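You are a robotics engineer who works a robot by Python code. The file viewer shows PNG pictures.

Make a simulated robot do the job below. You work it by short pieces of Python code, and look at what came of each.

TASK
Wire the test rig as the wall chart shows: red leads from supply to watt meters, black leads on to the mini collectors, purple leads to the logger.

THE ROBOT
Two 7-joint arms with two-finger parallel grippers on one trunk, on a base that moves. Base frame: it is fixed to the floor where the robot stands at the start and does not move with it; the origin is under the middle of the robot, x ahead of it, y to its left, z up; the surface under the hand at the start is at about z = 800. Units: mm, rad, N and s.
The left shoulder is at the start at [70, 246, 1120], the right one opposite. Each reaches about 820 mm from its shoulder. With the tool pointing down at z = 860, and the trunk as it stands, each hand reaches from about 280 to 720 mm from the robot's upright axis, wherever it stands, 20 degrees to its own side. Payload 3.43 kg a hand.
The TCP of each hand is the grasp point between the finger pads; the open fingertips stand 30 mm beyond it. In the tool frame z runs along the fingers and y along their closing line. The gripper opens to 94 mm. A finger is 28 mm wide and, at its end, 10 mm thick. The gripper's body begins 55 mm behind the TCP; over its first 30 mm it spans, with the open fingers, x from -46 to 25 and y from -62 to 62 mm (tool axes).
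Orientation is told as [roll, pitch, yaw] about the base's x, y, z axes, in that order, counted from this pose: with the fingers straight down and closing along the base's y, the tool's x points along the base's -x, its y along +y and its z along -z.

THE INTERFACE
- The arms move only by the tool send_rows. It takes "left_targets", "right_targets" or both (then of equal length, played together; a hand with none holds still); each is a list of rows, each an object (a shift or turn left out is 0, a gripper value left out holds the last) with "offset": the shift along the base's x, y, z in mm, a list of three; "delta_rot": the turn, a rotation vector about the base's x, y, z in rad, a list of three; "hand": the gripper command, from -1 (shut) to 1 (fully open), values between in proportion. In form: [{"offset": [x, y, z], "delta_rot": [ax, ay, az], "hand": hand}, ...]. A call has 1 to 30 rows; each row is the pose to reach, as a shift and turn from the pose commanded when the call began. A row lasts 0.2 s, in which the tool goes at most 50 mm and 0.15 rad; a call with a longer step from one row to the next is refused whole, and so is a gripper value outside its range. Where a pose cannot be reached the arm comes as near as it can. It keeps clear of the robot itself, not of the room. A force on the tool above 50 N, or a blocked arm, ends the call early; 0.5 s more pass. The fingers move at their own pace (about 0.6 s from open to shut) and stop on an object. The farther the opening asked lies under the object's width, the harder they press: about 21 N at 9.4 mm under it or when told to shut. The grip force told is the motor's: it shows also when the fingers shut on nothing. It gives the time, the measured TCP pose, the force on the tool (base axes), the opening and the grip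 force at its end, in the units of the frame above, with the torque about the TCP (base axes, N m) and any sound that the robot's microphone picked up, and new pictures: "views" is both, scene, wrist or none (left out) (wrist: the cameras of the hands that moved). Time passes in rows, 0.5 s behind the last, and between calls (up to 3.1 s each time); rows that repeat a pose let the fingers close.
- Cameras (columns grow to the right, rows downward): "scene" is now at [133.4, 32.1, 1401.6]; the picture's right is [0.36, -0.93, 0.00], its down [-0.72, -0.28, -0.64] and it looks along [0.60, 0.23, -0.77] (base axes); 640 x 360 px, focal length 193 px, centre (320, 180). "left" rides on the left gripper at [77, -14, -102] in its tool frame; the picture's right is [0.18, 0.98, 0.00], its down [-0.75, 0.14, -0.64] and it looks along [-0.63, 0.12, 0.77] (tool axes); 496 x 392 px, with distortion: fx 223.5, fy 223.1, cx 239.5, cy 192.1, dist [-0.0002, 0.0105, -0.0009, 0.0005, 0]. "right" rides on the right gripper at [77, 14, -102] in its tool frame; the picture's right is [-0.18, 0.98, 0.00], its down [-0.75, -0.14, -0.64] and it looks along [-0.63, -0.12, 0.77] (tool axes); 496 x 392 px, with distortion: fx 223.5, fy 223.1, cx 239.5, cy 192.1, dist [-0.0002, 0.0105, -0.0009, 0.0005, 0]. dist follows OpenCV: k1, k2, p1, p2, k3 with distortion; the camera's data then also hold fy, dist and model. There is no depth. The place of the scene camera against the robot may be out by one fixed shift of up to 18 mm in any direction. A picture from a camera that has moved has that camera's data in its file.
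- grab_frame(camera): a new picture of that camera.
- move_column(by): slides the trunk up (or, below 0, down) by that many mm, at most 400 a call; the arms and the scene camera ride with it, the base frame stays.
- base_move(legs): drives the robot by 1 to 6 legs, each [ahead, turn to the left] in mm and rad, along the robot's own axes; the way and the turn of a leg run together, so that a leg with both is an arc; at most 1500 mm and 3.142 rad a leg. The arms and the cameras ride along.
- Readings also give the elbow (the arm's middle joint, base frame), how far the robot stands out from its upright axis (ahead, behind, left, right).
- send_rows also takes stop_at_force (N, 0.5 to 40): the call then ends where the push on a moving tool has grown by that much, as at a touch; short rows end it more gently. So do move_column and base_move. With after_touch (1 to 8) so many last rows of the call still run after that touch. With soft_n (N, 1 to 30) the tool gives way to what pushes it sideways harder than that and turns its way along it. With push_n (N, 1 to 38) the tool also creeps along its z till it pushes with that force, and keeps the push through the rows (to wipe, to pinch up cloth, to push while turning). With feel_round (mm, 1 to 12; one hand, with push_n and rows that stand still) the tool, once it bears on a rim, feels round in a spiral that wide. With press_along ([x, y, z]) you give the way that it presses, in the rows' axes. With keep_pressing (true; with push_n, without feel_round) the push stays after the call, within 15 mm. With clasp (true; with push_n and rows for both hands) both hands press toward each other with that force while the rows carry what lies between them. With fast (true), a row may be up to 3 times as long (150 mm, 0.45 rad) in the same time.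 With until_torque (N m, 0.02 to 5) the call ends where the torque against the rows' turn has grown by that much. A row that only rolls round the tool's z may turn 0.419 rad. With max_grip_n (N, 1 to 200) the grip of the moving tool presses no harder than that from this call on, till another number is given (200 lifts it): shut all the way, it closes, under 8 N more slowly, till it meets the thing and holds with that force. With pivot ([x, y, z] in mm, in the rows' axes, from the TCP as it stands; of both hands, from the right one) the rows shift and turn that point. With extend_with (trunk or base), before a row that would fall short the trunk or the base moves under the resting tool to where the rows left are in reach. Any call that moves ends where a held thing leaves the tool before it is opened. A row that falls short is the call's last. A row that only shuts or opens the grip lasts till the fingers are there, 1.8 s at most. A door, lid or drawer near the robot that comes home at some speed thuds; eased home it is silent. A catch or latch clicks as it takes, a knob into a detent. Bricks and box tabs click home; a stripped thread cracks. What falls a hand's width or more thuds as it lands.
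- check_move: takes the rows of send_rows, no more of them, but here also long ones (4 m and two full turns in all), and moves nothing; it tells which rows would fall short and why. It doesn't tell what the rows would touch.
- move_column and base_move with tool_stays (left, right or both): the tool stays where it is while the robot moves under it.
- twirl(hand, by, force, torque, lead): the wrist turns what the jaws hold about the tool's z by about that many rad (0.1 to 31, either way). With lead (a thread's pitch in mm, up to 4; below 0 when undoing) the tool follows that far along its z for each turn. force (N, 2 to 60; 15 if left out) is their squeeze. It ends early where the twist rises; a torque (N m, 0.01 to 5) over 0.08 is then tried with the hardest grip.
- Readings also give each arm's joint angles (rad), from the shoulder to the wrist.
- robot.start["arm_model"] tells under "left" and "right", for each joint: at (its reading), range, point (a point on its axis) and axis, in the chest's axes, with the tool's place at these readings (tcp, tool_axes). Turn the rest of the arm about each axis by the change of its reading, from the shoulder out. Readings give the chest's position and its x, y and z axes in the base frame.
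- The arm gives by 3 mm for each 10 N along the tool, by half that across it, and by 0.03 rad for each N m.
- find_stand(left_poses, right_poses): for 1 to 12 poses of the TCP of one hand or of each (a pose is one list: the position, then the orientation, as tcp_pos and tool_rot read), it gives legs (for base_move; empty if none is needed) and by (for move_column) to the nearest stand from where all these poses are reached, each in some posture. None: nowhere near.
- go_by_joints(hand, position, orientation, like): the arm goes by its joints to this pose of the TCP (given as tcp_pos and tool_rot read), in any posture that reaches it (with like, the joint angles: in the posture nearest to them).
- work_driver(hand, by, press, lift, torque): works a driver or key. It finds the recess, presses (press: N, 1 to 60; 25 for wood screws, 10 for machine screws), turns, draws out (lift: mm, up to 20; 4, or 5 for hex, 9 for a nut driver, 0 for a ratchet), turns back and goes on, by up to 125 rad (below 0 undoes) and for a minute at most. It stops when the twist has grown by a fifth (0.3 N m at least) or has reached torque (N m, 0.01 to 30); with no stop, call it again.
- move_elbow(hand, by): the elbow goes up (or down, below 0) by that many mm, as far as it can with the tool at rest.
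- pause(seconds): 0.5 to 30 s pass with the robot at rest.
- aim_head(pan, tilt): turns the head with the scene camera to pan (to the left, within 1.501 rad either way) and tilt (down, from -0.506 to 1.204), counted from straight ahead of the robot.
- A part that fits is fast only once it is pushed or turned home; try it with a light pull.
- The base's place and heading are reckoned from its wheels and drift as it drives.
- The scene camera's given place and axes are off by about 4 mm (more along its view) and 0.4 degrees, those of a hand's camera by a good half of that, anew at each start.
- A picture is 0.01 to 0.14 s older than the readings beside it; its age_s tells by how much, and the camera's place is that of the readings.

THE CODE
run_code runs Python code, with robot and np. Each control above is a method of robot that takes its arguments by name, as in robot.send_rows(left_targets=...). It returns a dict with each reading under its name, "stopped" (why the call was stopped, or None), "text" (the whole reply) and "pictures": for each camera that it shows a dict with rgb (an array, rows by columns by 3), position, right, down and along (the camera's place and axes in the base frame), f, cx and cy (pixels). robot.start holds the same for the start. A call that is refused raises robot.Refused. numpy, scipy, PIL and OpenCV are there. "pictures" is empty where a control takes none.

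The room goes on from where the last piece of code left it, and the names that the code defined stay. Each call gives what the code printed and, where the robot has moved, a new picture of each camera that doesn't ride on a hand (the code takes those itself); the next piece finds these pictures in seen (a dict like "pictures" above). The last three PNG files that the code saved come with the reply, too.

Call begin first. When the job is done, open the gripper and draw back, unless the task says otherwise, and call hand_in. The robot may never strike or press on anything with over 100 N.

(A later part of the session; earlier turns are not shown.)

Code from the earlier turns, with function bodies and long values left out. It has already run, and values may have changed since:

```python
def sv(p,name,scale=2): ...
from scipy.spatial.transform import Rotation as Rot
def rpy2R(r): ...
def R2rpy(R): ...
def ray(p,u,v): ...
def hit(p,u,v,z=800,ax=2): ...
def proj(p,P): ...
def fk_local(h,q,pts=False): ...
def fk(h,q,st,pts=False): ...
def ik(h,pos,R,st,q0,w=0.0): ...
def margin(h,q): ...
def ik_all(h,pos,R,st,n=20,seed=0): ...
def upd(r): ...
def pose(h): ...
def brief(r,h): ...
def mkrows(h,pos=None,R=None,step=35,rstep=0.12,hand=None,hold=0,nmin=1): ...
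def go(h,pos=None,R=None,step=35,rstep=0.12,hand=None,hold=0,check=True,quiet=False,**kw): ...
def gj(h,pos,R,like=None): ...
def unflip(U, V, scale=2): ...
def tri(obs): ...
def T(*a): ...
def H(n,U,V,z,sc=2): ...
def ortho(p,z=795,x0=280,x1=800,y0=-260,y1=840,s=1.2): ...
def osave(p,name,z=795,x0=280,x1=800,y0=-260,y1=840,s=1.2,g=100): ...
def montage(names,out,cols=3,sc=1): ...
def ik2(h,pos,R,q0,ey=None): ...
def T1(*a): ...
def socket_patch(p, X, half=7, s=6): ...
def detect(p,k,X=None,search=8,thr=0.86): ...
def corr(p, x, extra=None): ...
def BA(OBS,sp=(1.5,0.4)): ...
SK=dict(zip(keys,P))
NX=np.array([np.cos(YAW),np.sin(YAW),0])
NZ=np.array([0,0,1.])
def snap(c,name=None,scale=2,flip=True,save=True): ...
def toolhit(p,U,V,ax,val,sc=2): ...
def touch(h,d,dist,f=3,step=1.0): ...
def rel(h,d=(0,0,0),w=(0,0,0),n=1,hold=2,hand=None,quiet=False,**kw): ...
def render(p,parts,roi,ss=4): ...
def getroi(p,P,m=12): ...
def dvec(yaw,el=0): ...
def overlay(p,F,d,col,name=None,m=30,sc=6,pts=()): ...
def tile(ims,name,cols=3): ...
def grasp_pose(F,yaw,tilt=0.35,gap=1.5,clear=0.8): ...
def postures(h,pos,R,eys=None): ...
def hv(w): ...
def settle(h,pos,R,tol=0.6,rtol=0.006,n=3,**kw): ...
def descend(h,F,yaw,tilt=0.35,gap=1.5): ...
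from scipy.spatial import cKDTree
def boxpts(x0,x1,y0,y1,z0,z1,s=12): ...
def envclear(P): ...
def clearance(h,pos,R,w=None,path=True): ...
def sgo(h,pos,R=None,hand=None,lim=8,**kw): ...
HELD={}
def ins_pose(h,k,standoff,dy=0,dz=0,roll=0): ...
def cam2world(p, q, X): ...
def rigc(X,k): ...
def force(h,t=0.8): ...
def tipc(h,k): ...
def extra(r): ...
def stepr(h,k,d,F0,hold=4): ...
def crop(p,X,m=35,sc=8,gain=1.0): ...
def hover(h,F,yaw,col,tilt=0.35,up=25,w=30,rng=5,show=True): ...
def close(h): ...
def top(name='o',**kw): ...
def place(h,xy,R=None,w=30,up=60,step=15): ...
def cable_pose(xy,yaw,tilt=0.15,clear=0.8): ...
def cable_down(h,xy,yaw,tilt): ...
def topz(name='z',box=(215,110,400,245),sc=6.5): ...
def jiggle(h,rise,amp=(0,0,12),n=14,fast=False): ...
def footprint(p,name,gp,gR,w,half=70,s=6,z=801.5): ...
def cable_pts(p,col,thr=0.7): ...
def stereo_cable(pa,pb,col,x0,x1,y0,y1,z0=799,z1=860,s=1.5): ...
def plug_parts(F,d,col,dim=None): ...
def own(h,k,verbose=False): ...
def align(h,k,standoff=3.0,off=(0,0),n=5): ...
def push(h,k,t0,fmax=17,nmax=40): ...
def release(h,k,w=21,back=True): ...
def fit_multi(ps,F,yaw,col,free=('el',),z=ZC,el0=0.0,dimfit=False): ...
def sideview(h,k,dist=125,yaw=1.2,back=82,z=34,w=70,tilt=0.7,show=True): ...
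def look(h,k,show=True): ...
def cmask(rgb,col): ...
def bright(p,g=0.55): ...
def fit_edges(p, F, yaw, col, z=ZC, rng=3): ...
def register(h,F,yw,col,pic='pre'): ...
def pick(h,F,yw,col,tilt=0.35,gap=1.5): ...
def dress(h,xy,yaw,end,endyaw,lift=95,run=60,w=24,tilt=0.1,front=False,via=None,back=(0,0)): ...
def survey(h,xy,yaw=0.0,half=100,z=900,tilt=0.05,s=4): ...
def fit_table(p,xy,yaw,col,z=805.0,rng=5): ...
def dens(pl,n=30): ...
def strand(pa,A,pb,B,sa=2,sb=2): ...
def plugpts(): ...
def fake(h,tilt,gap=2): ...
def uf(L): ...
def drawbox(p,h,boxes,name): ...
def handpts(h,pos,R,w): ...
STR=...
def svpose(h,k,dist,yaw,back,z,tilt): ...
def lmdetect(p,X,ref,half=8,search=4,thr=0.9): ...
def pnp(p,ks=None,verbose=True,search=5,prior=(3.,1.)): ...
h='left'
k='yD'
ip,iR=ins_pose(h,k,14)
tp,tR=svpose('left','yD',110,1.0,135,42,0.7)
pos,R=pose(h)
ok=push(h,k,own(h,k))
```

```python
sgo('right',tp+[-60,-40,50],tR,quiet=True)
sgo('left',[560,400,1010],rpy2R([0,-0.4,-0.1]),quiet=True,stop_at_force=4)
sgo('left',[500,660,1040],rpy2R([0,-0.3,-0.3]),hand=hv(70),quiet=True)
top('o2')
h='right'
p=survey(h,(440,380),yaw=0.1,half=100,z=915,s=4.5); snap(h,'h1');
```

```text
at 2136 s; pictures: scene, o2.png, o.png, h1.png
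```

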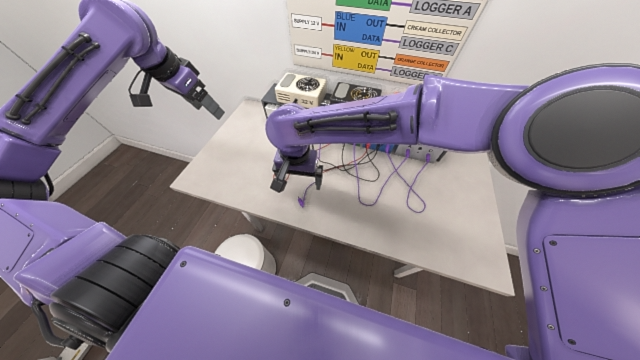

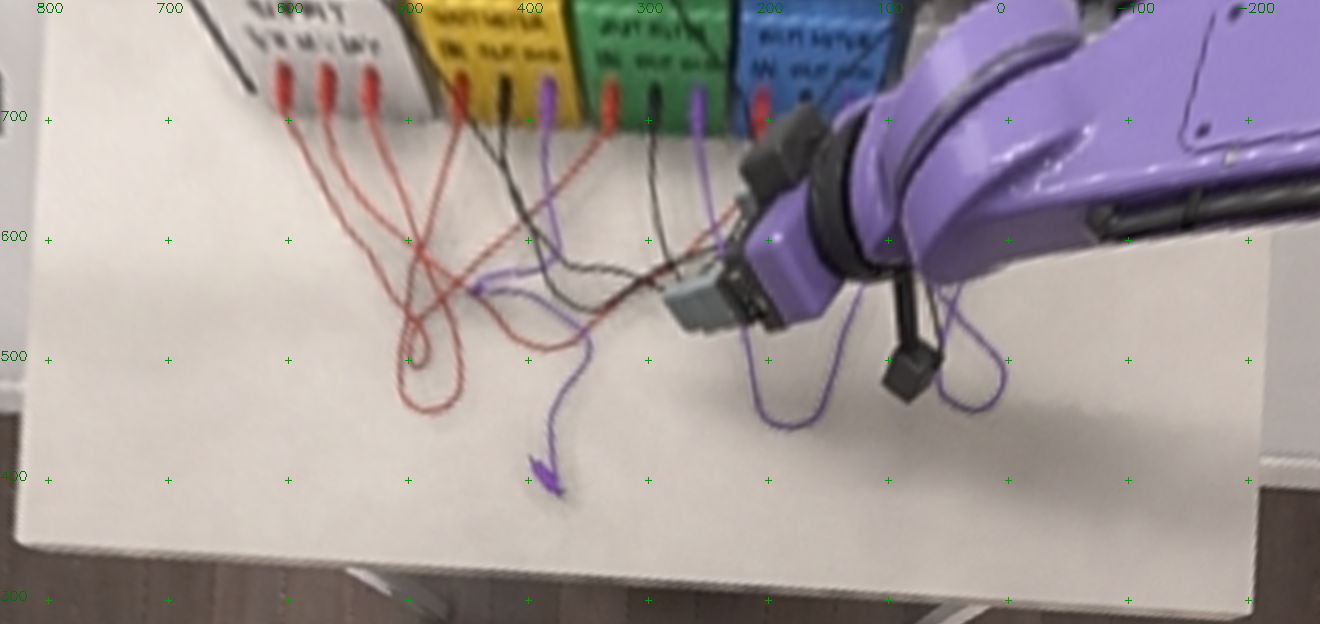

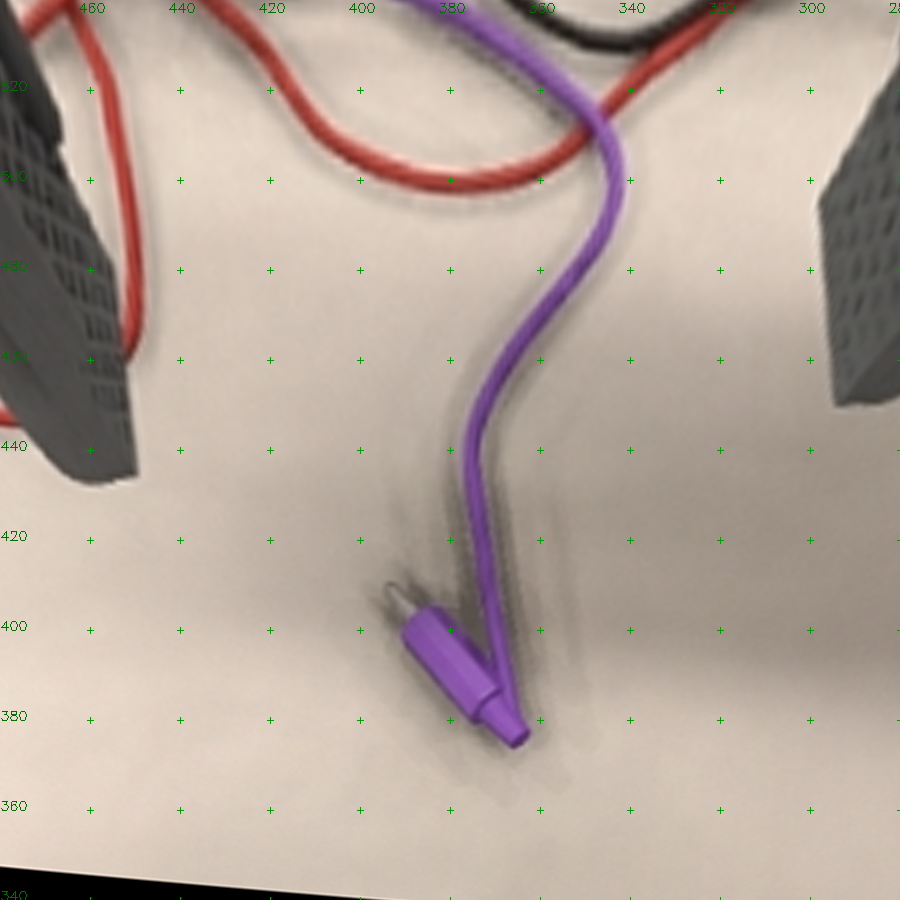

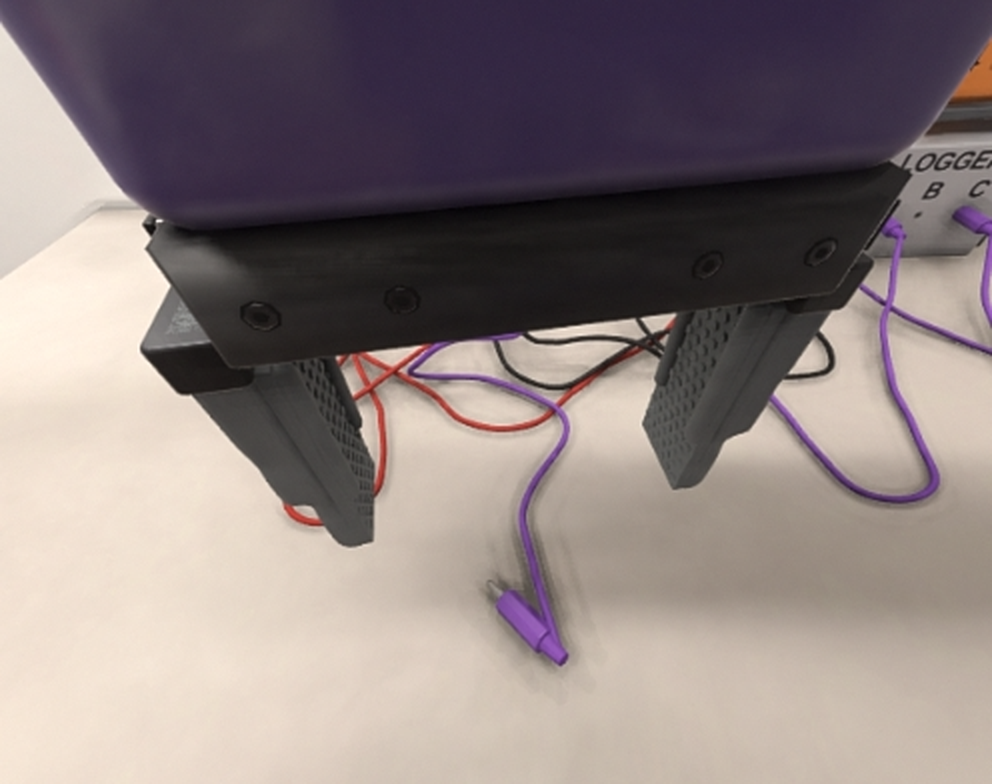

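```python
def chk(h,F,yaw,tilt,via=None):
    gp,gR=grasp_pose(np.array(F,float),yaw,tilt); p0,R0=pose(h); y0=R2rpy(R0)[2]; rows=[]
    for a in np.linspace(0.1,1,10):
        R=rpy2R([0,-tilt*a-0.05*(1-a),y0+a*(yaw-y0)]); rows.append({'offset':(a*(gp-p0)).tolist(),'delta_rot':Rot.from_matrix(R@R0.T).as_rotvec().tolist()})
    return robot.check_move(**{h+'_targets':rows})['text'][:200]
for y_ in (2.4,2.8,3.14,3.5,3.9): print(y_,chk(h,(375,300,804),y_,0.55))
```

```text
2.4 every row is in reach
2.8 every row is in reach
3.14 every row is in reach
3.5 right hand would fall short: row 10 (row 10: the arm would meet the robot's body; short by 3.0 mm and 1.553 rad; another posture of the arm reaches the last pose; with extend_with the robot looks for 
3.9 right hand would fall short: row 9, 10 (row 9: the arm would meet the robot's body; short by 3.0 mm and 1.623 rad; another posture of the arm reaches the last pose; with extend_with the robot looks fo
at 2136 s; pictures: scene
```

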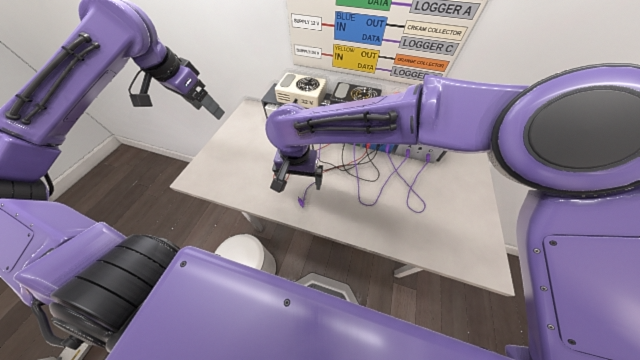

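```python
dress(h,(437,375),0.0,(445,285),-0.8,lift=95,run=55,w=20)
p=survey(h,(410,310),yaw=0.8,half=95,z=905,s=5)
```

```text
low z 798.7522072086036 [ 1.615 -2.9   -2.048]
grip 3.5 21.0 [-0.3, 0.1, 1.6]
at 2162 s; pictures: scene, o.png
```

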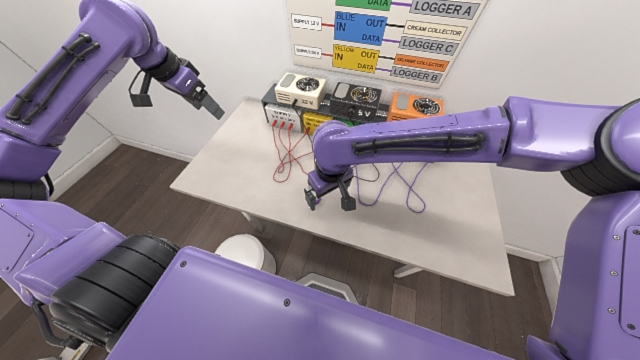

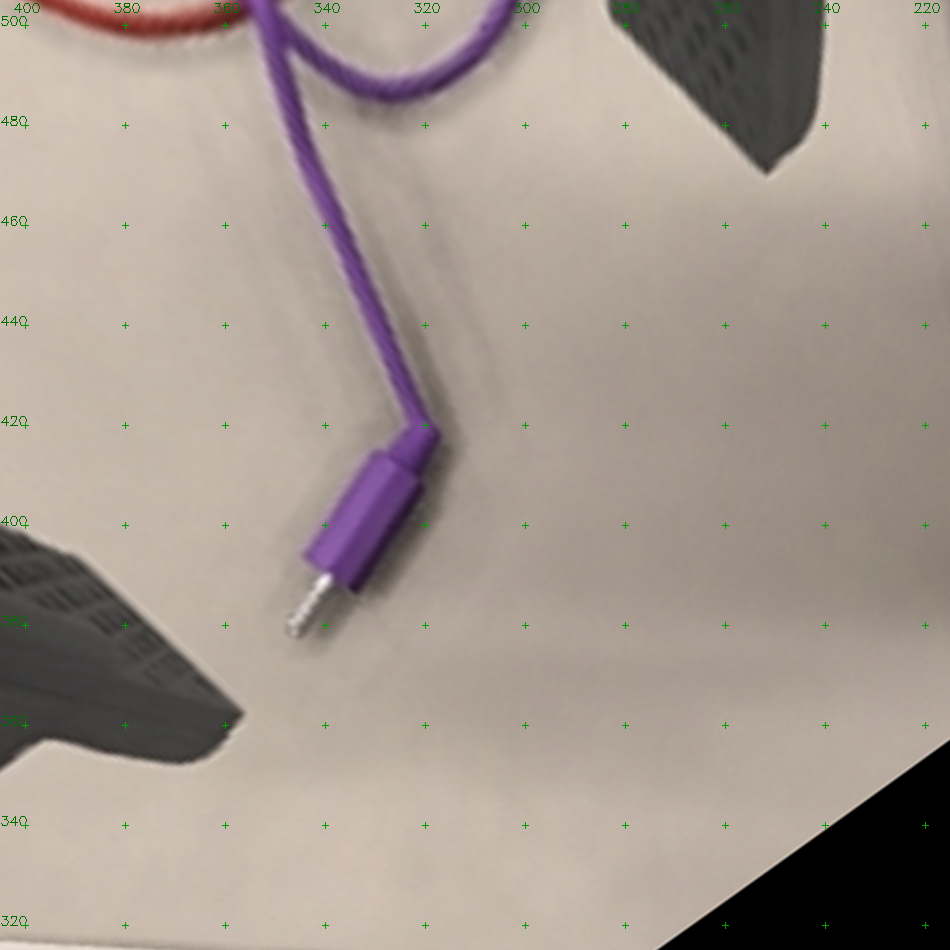

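```python
k='B'
print(chk(h,(390,338.5,804),2.55,0.52))
sgo(h,[415,315,905],rpy2R([0,-0.3,1.8]),hand=hv(26),quiet=True)
F,yw=hover(h,np.array([390.,338.5,804]),2.55,'purple',tilt=0.52,w=26,rng=6)
pick(h,F,yw,'purple',tilt=0.52,gap=1.8); top()
```

```text
every row is in reach
right pos [412.1, 322.6, 858.6] rot [0.004, -0.524, 2.551] F [0.0, -0.2, -0.9] M [0.02, -0.03, 0.04] w 26.1 gf 0.1 q [ 1.43  0.17  1.55  1.49 -0.7  -1.65 -0.84] | None ["right joints allow a turn about the tool's z of: [4.712, -2.793]"]
fit [391.102 335.346 804.   ] 2.574 1.01
err [-1.028  0.975  0.009]
right pos [414.7, 321.5, 832.8] rot [-0.004, -0.524, 2.581] F [-0.1, -0.3, 0.9] M [-0.05, 0.02, -0.01] w 26.1 gf 0.3 q [ 1.39  0.16  1.52  1.46 -0.74 -1.62 -0.91] | stopped in row 11 (right hand): the force on the tool changed by as much as was asked; the commanded pose now lies on the row's line, as far along as the tool got ["right joints allow a turn about the tool's z of: [4.712, -2.793]", "stopped in row 11 (right hand): the force on the tool changed by as much as was asked; the commanded pose now lies on the row's line, as far along as the tool got"]
corner z 799.820602117413 xy err [-0.728  1.675]
grip 10.2 21.0 [-0.4, -0.1, 1.0]
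plug in tool [-10.813   0.11   39.719] [-0.866 -0.002  0.5  ] 0.93 gap 2.1
at 2174 s; pictures: scene, fit.png, grip.png, o.png
```

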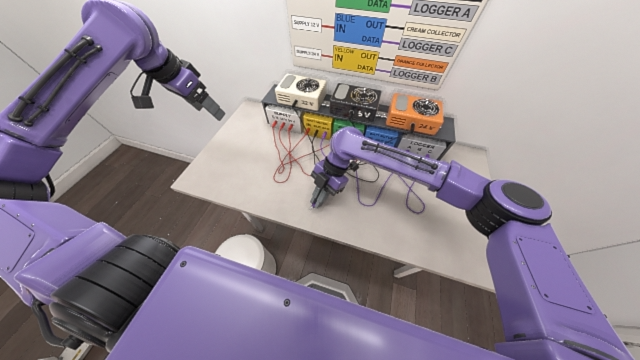

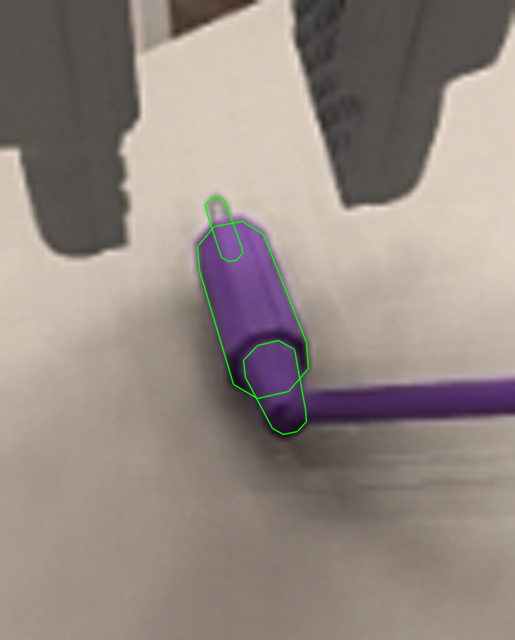

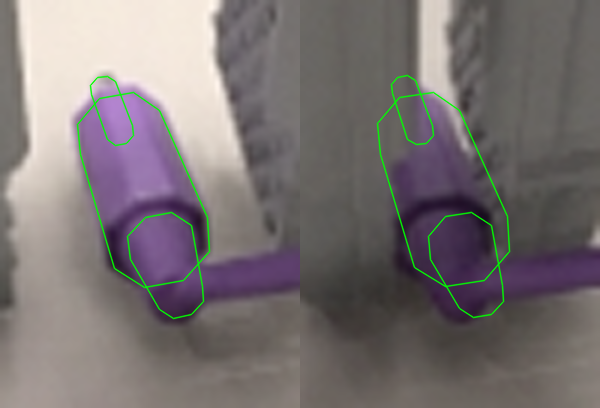

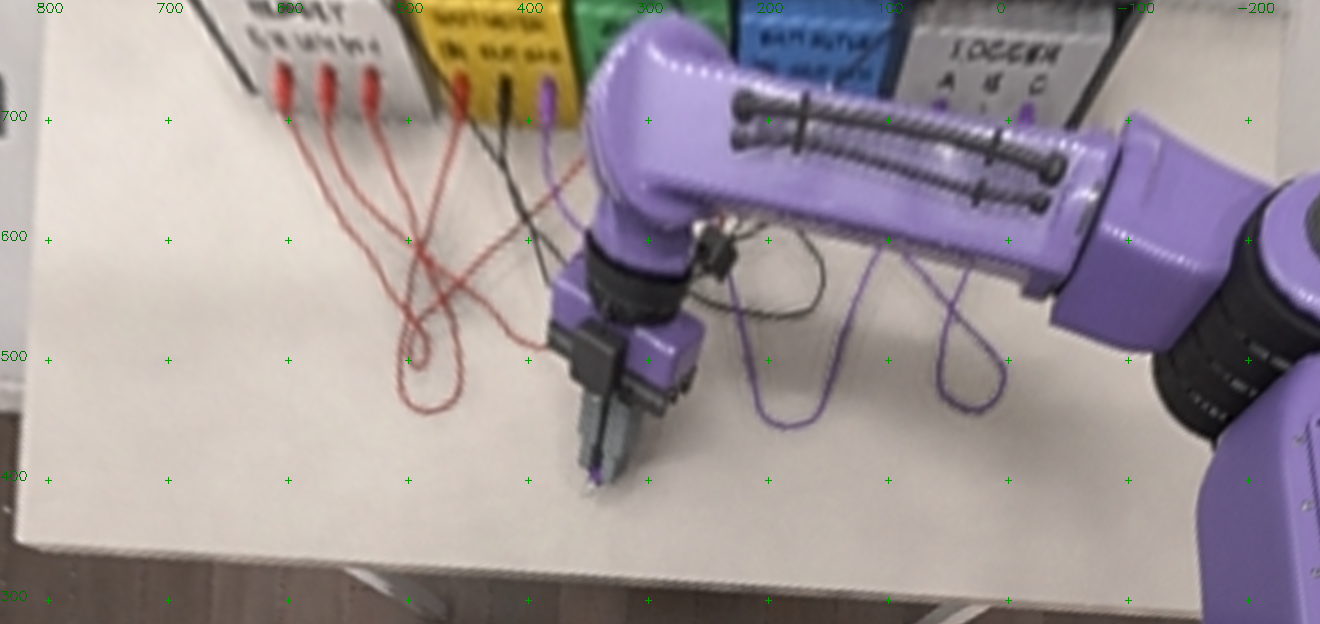

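```python
rel(h,[15,-10,105],n=8,quiet=True,hold=0)
sgo(h,[445,280,945],rpy2R([0,-0.52,1.5]),step=20,quiet=True,stop_at_force=3)
sgo(h,[480,200,945],rpy2R([0,-0.52,0.5]),step=20,quiet=True,stop_at_force=3)
snap(h,'h1')
r=sgo(h,[520,100,930],rpy2R([0,-0.52,0.0]),step=15,stop_at_force=2.5)
snap(h,'h3'); top()
```

```text
right pos [519.0, 99.2, 933.0] rot [-0.003, -0.514, 0.002] F [0.6, -0.9, -0.5] M [0.01, 0.0, -0.01] w 10.2 gf 20.7 q [ 2.06  0.72  1.07  2.12 -1.5  -1.33  1.8 ] | None ["right joints allow a turn about the tool's z of: [1.222, -4.712]"]
at 2187 s; pictures: scene, h1.png, h3.png, o.png
```

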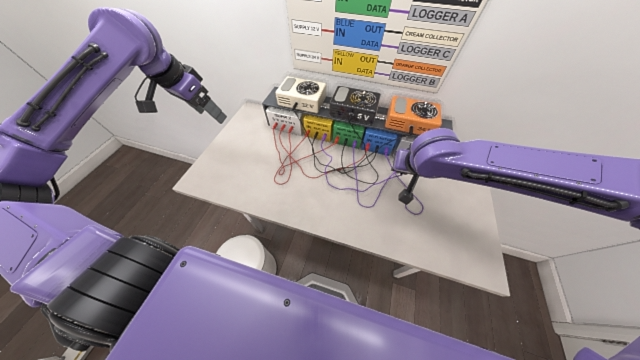

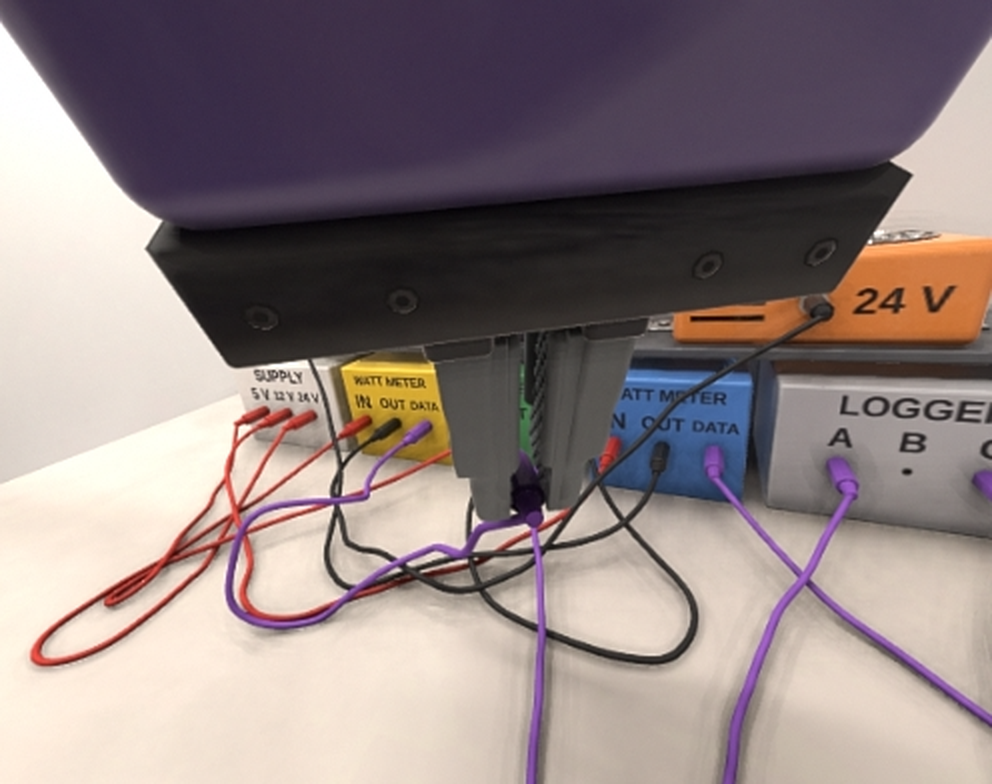

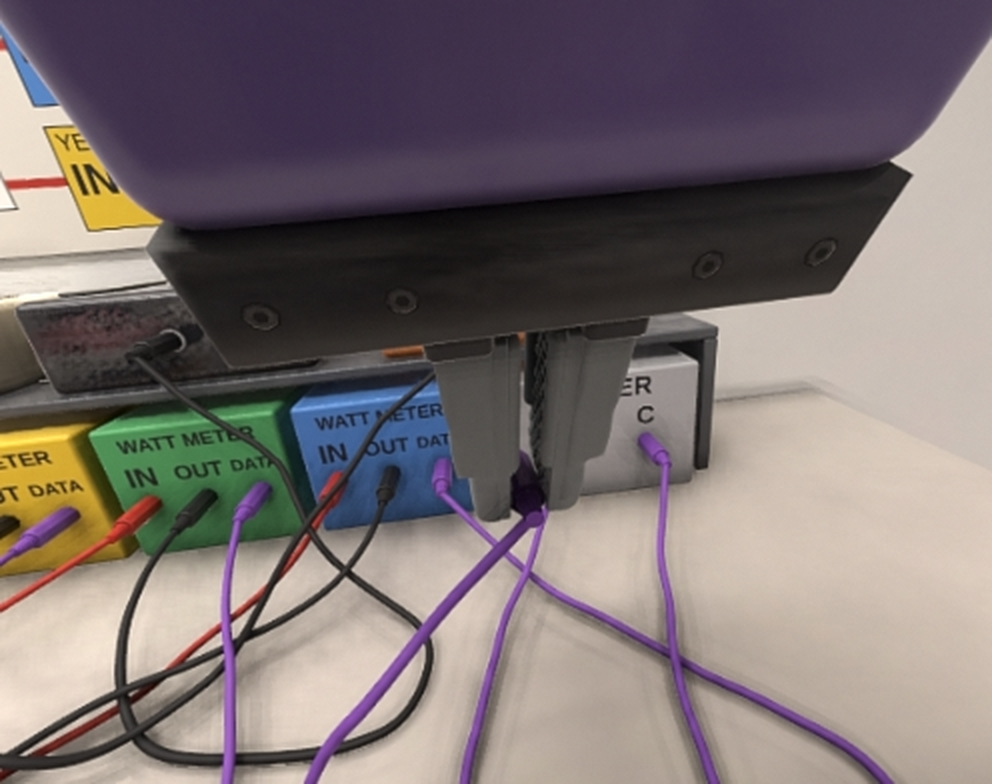

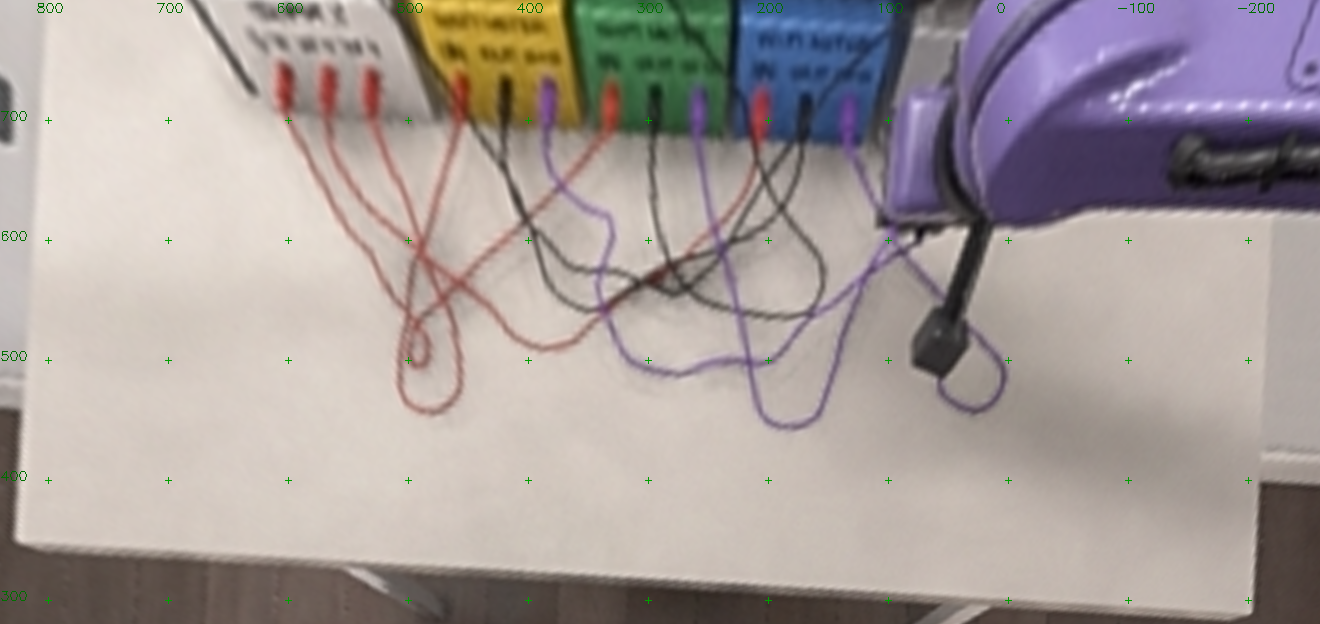

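```python
ip,iR=ins_pose(h,k,45); r=sgo(h,ip+[0,0,30],iR,step=12,quiet=True,stop_at_force=2.5)
ip,iR=ins_pose(h,k,14); r=sgo(h,ip,iR,step=8,hold=2,stop_at_force=3)
print(own(h,k,verbose=True),tipc(h,k))
p=snap(h,'h1'); top()
Hd=HELD[h]; pos,R=pose(h); overlay(bright(p,0.7),pos+R@Hd['F'],R@Hd['d'],'purple','m',m=14,sc=9)
```

```text
right pos [607.7, 32.5, 867.6] rot [0.003, -0.526, -0.055] F [0.1, -0.3, -0.1] M [0.0, 0.0, -0.01] w 10.2 gf 21.1 q [ 1.87  0.74  1.03  1.8  -1.65 -1.12  1.55] | None ["right joints allow a turn about the tool's z of: [1.396, -4.538]"]
pnp right ['LbI', 'LA'] [ 0.08  0.12 -1.01  0.64 -0.18  0.38] px [0.03 0.06]
[-12.813   0.277   0.218] [-13.201  -0.338   0.467]
at 2194 s; pictures: scene, h1.png, o.png, m.png
```

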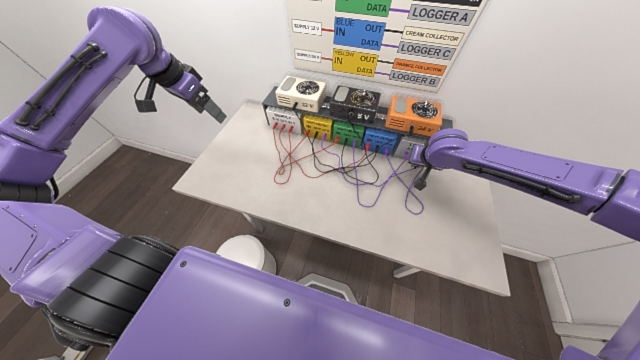

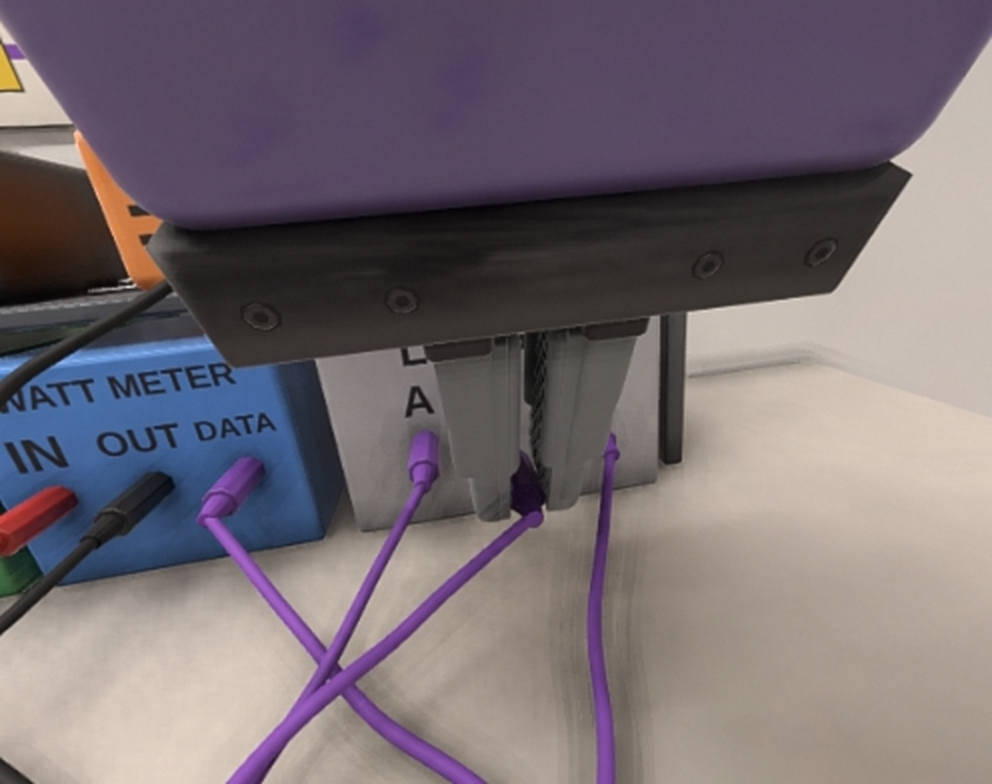

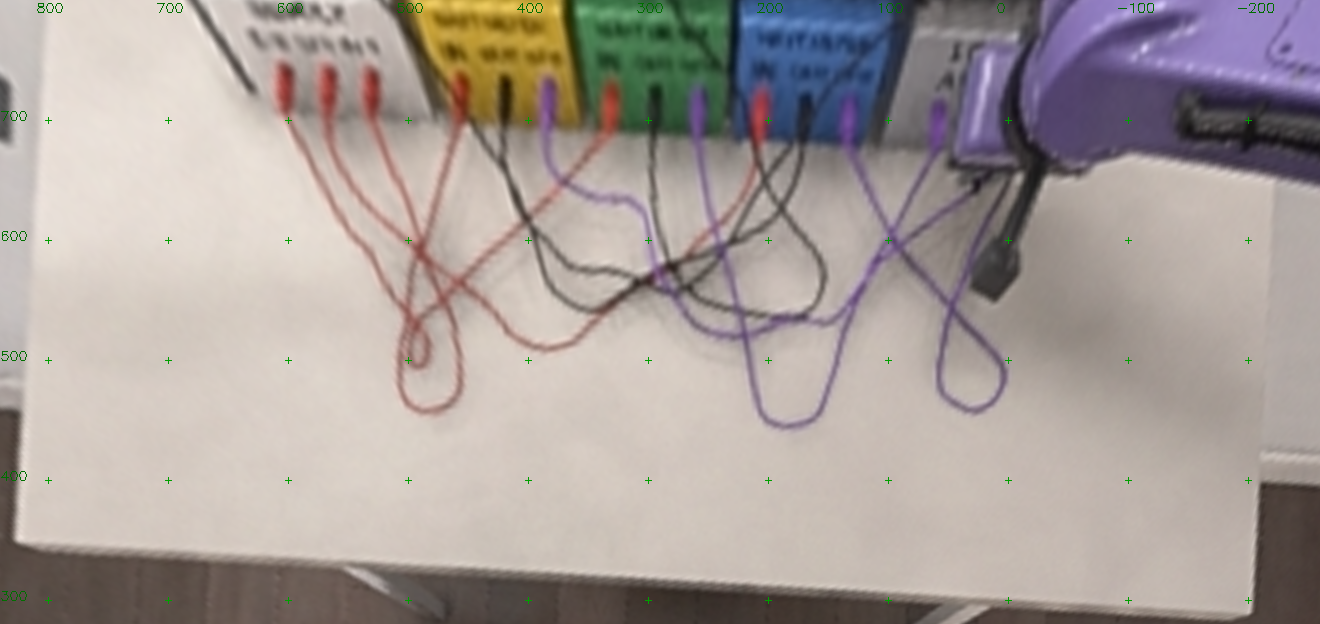

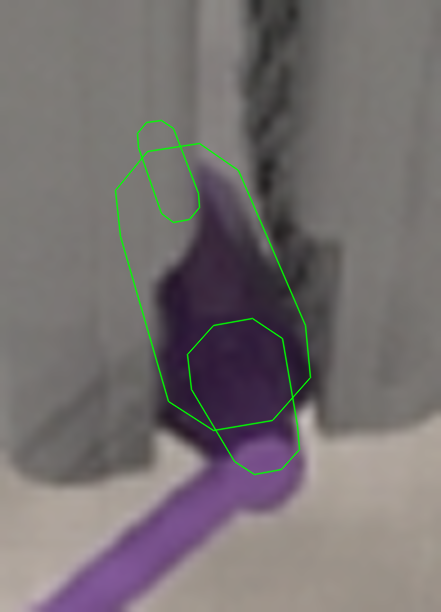

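```python
t=align(h,k,standoff=3,off=(0,0.2),n=5); ok=push(h,k,own(h,k))
p=snap(h,'h1')
if ok: release(h,k,w=20)
p=snap(h,'h3')
```

```text
pnp right ['LbI', 'LA'] [ 0.08  0.12 -1.01  0.63 -0.18  0.38] px [0.03 0.06]
own [-12.82   0.27   0.22] arm [-13.2   -0.34   0.47]
own [-2.86 -1.79  0.05] arm [-2.99 -0.42 -0.2 ]
own [-3.74  0.32 -1.48] arm [-3.6   0.45 -1.09]
own [-3.35 -3.21  0.02] arm [-3.29 -1.53  0.21]
own [-2.44 -0.69  0.32] arm [-2.46 -0.74  0.27]
-2.7,-1.2,-3.1:f0.1,0.0,-0.2 | -1.2,-0.8,-2.4:f0.4,0.0,-0.1 | 0.5,0.3,-2.4:f-0.1,0.1,-0.1 | 0.1,-1.4,-2.2:f-0.0,0.0,-0.1 | 3.2,-0.8,-3.2:f-0.3,0.2,0.1 | 4.1,0.5,-1.8:f0.3,-0.1,-0.4 | 3.5,-1.7,-2.9:f0.2,0.2,-0.2 | 4.7,-1.3,-0.7:f0.3,0.1,0.0 | 4.9,-1.4,-0.7:f-0.3,1.0,2.1 | 5.8,-0.9,-0.8:f-2.0,1.7,0.8 | 6.1,-0.9,-0.9:f-2.2,-0.1,0.1 | 7.3,-1.3,-1.2:f-3.5,-0.7,0.1 | 8.2,0.2,-1.8:f-3.0,0.6,-0.7 | 8.5,0.2,-1.7:f-3.0,-0.1,-0.1 | 11.0,-0.8,-2.0:f-3.6,-1.2,-0.0 | 11.5,-1.8,-2.5:f-5.6,-0.5,-0.1 | 11.4,-1.8,-2.5:f-5.8,-0.8,-0.0 | 11.9,-1.8,-2.5:f-6.9,-0.8,1.5 | 12.2,-1.3,-0.8:f-8.5,-0.7,0.3 | 12.5,-1.4,-0.8:f-10.0,0.3,-1.7 | 14.3,-1.0,-1.5:f-8.2,0.2,0.1 | 15.5,-0.3,-2.4:f-7.7,0.3,-0.4['heard: snap'] | 16.7,-1.5,-1.4:f-8.4,1.2,1.5 | 16.7,-1.6,-1.4:f-9.7,0.6,0.4 | 16.6,-1.6,-1.6:f-12.0,-0.5,0.2 | 16.7,-1.5,-1.5:f-15.3,0.8,0.1
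own now [17.13 -1.1  -0.27] snap True w 10.2
pull test 17.1:f-6.3,-0.2,0.2 | 17.2:f-1.7,1.6,0.0 | 17.2:f1.9,1.8,-0.0 | 17.1:f-1.8
at 2236 s; pictures: scene, h1.png, h3.png
```

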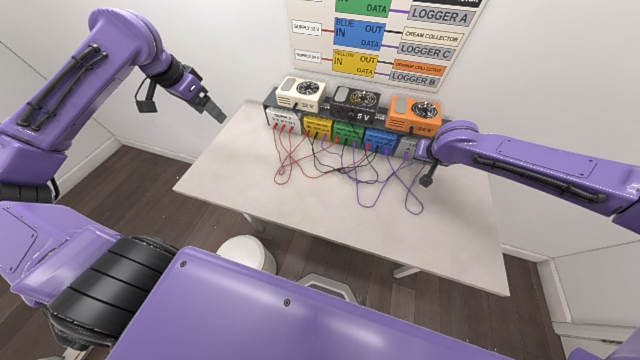

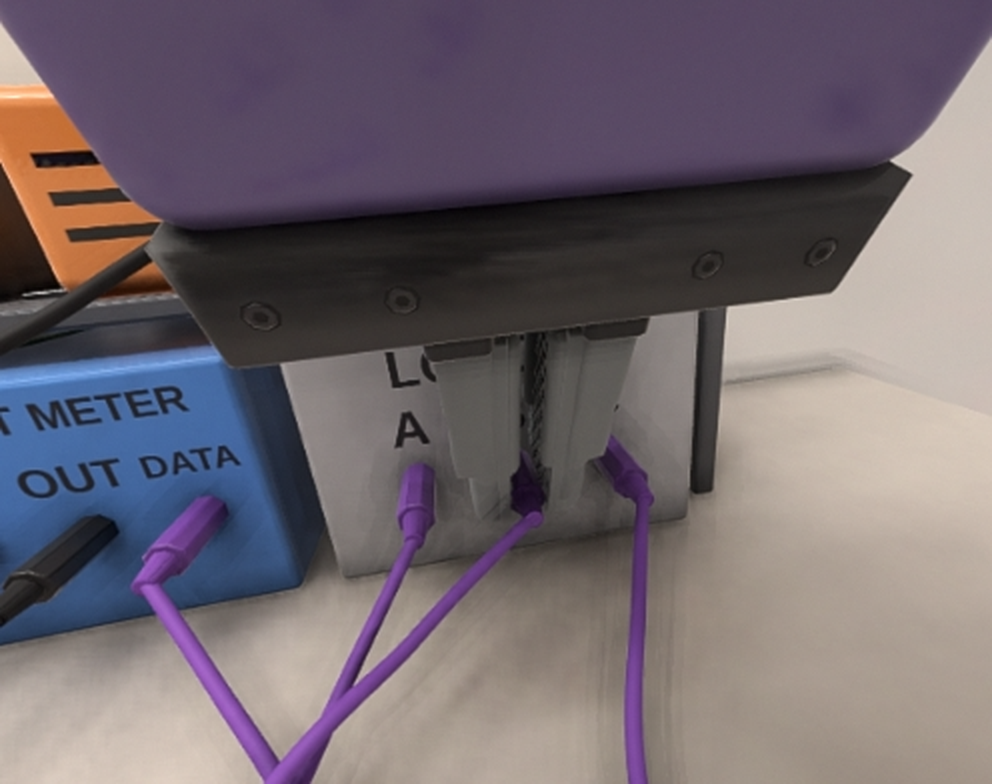

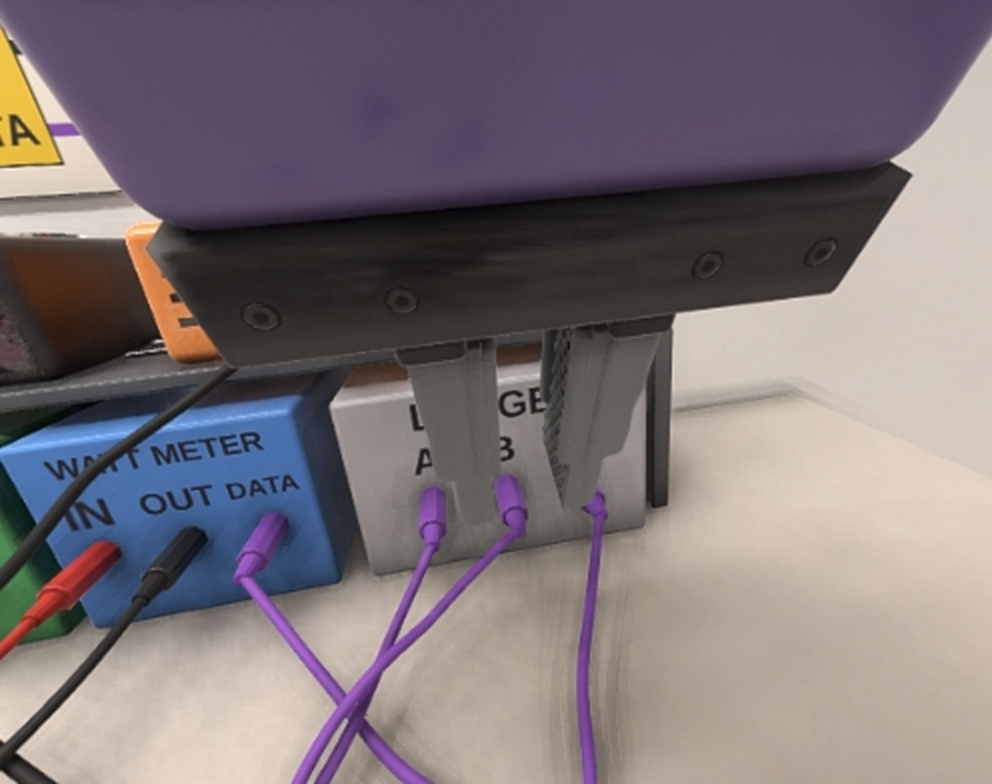

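```python
COL={**{k_:'red' for k_ in('s5','s12','s24','yI','gI','bI')},**{k_:'black' for k_ in('yO','gO','bO','cream','black','orange')},**{k_:'purple' for k_ in('yD','gD','bD','A','B','C')}}
sgo(h,[540,-20,940],rpy2R([0,-0.5,0.4]),hand=1,quiet=True,stop_at_force=4)
tp,tR=svpose('left','C',55,1.15,88,42,0.55)
print(clearance(h,tp,tR,94))
sgo(h,tp+[-30,-30,30],tR,quiet=True); sgo(h,tp,tR,hold=3,quiet=True,stop_at_force=4)
p=snap(h,'v1',scale=3); q=pnp(p)
def seat(q,ks,name,sc=8,m=8,n=3):
    tile([overlay(q,SK[k_],NX,COL[k_],m=m,sc=sc) for k_ in ks],name,n)
seat(q,['bD','A','B','C'],'m',n=2)
```

```text
{'table': 47.3, 'rig': 24.7, 'coll': 74.5, 'wall': 173.0, 'other': 574.0}
pnp right ['LB', 'LC'] [-0.25  1.36 -0.17  1.03  0.23  0.36] px [0.13 0.19]
at 2245 s; pictures: scene, v1.png, m.png
```

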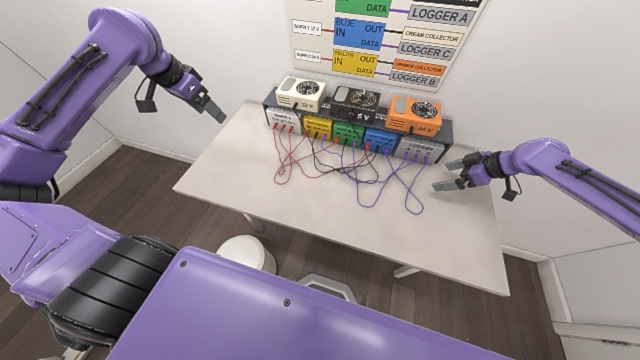

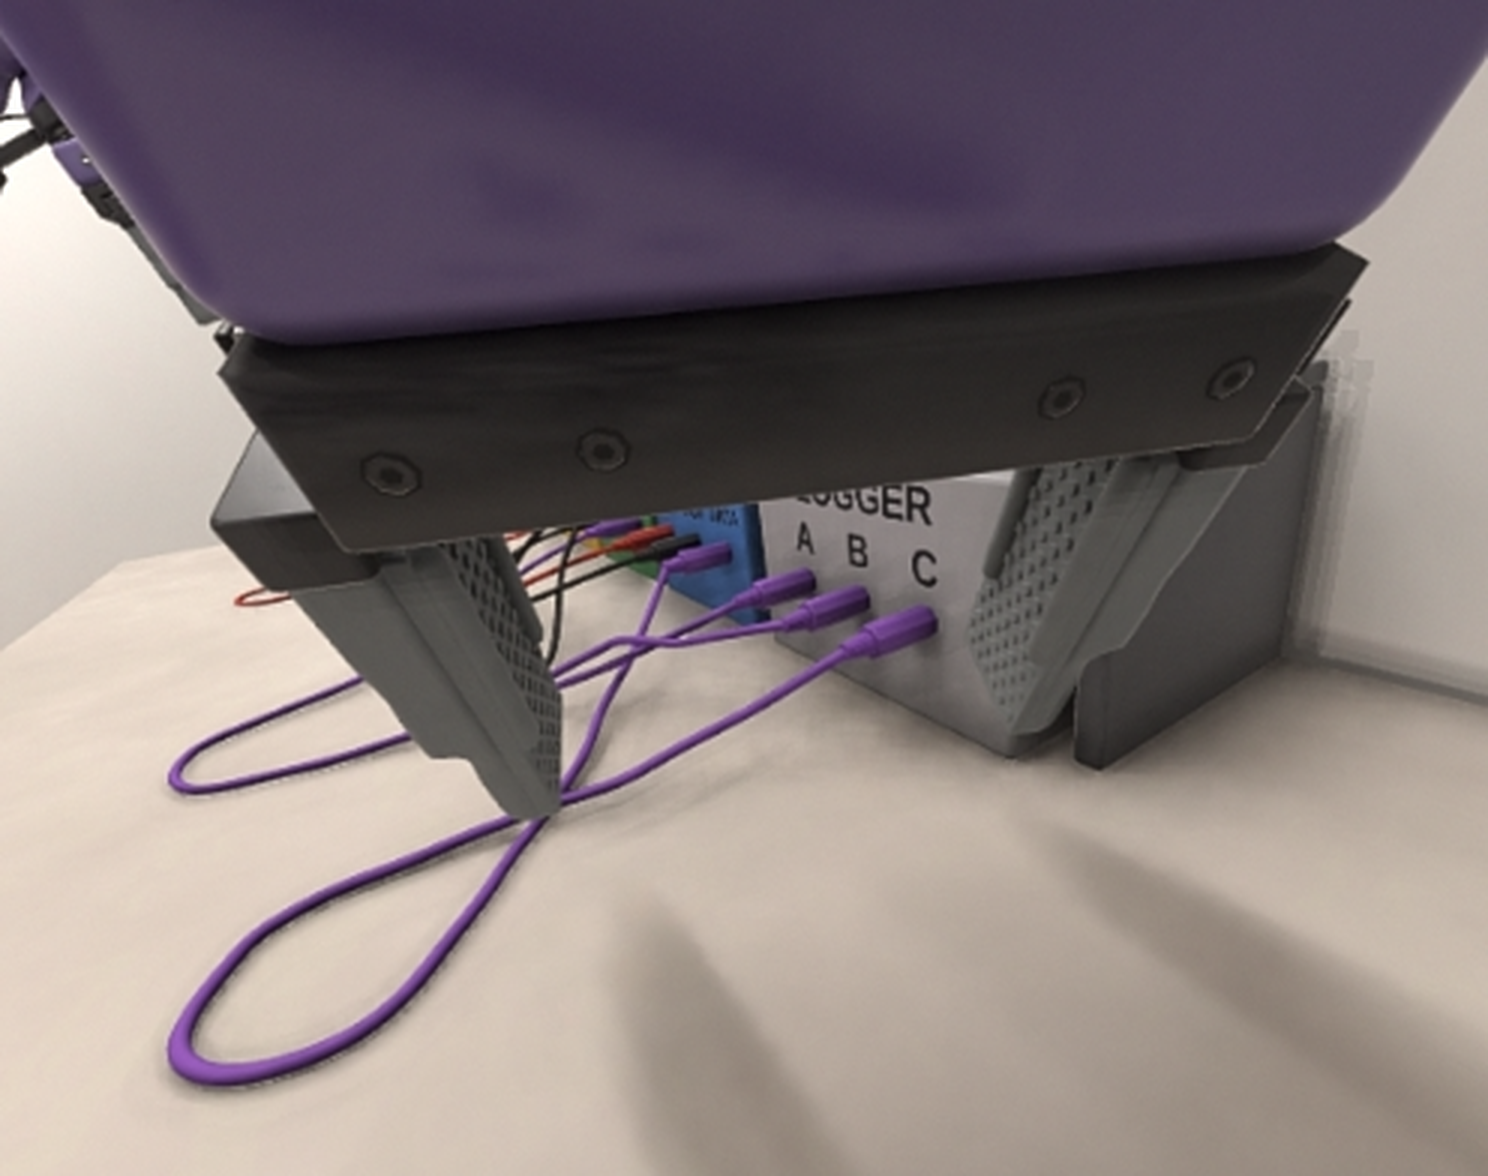

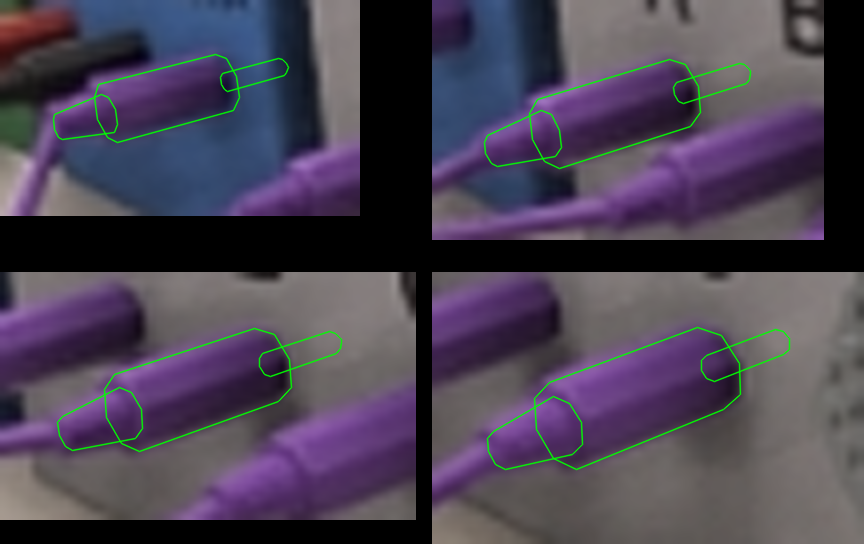

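```python
sgo(h,tp+[-50,0,50],tR,quiet=True)
sgo(h,[545,120,915],rpy2R([0,-0.5,0.95]),hold=3,quiet=True,stop_at_force=4)
p=snap(h,'v2',scale=3); q2=pnp(p); seat(q2,['bO','bI','gD','gO','gI','yD'],'m',n=3)
sgo(h,[520,250,945],rpy2R([0,-0.5,0.95]),quiet=True,stop_at_force=4)
sgo(h,[555,385,925],rpy2R([0,-0.45,1.0]),hold=3,quiet=True,stop_at_force=4)
p=snap(h,'v3',scale=3,save=False); q3=pnp(p); seat(q3,['yD','yO','yI','s24','s12','s5'],'m2',n=3)
```

```text
pnp right ['LA', 'LB'] [-0.89  1.15 -0.26  0.26  0.37  0.7 ] px [0.06 0.06]
pnp right ['LgI'] [ 1.06  2.56  1.42  1.28 -1.03  0.53] px [0.04]
at 2266 s; pictures: scene, v2.png, m.png, m2.png
```

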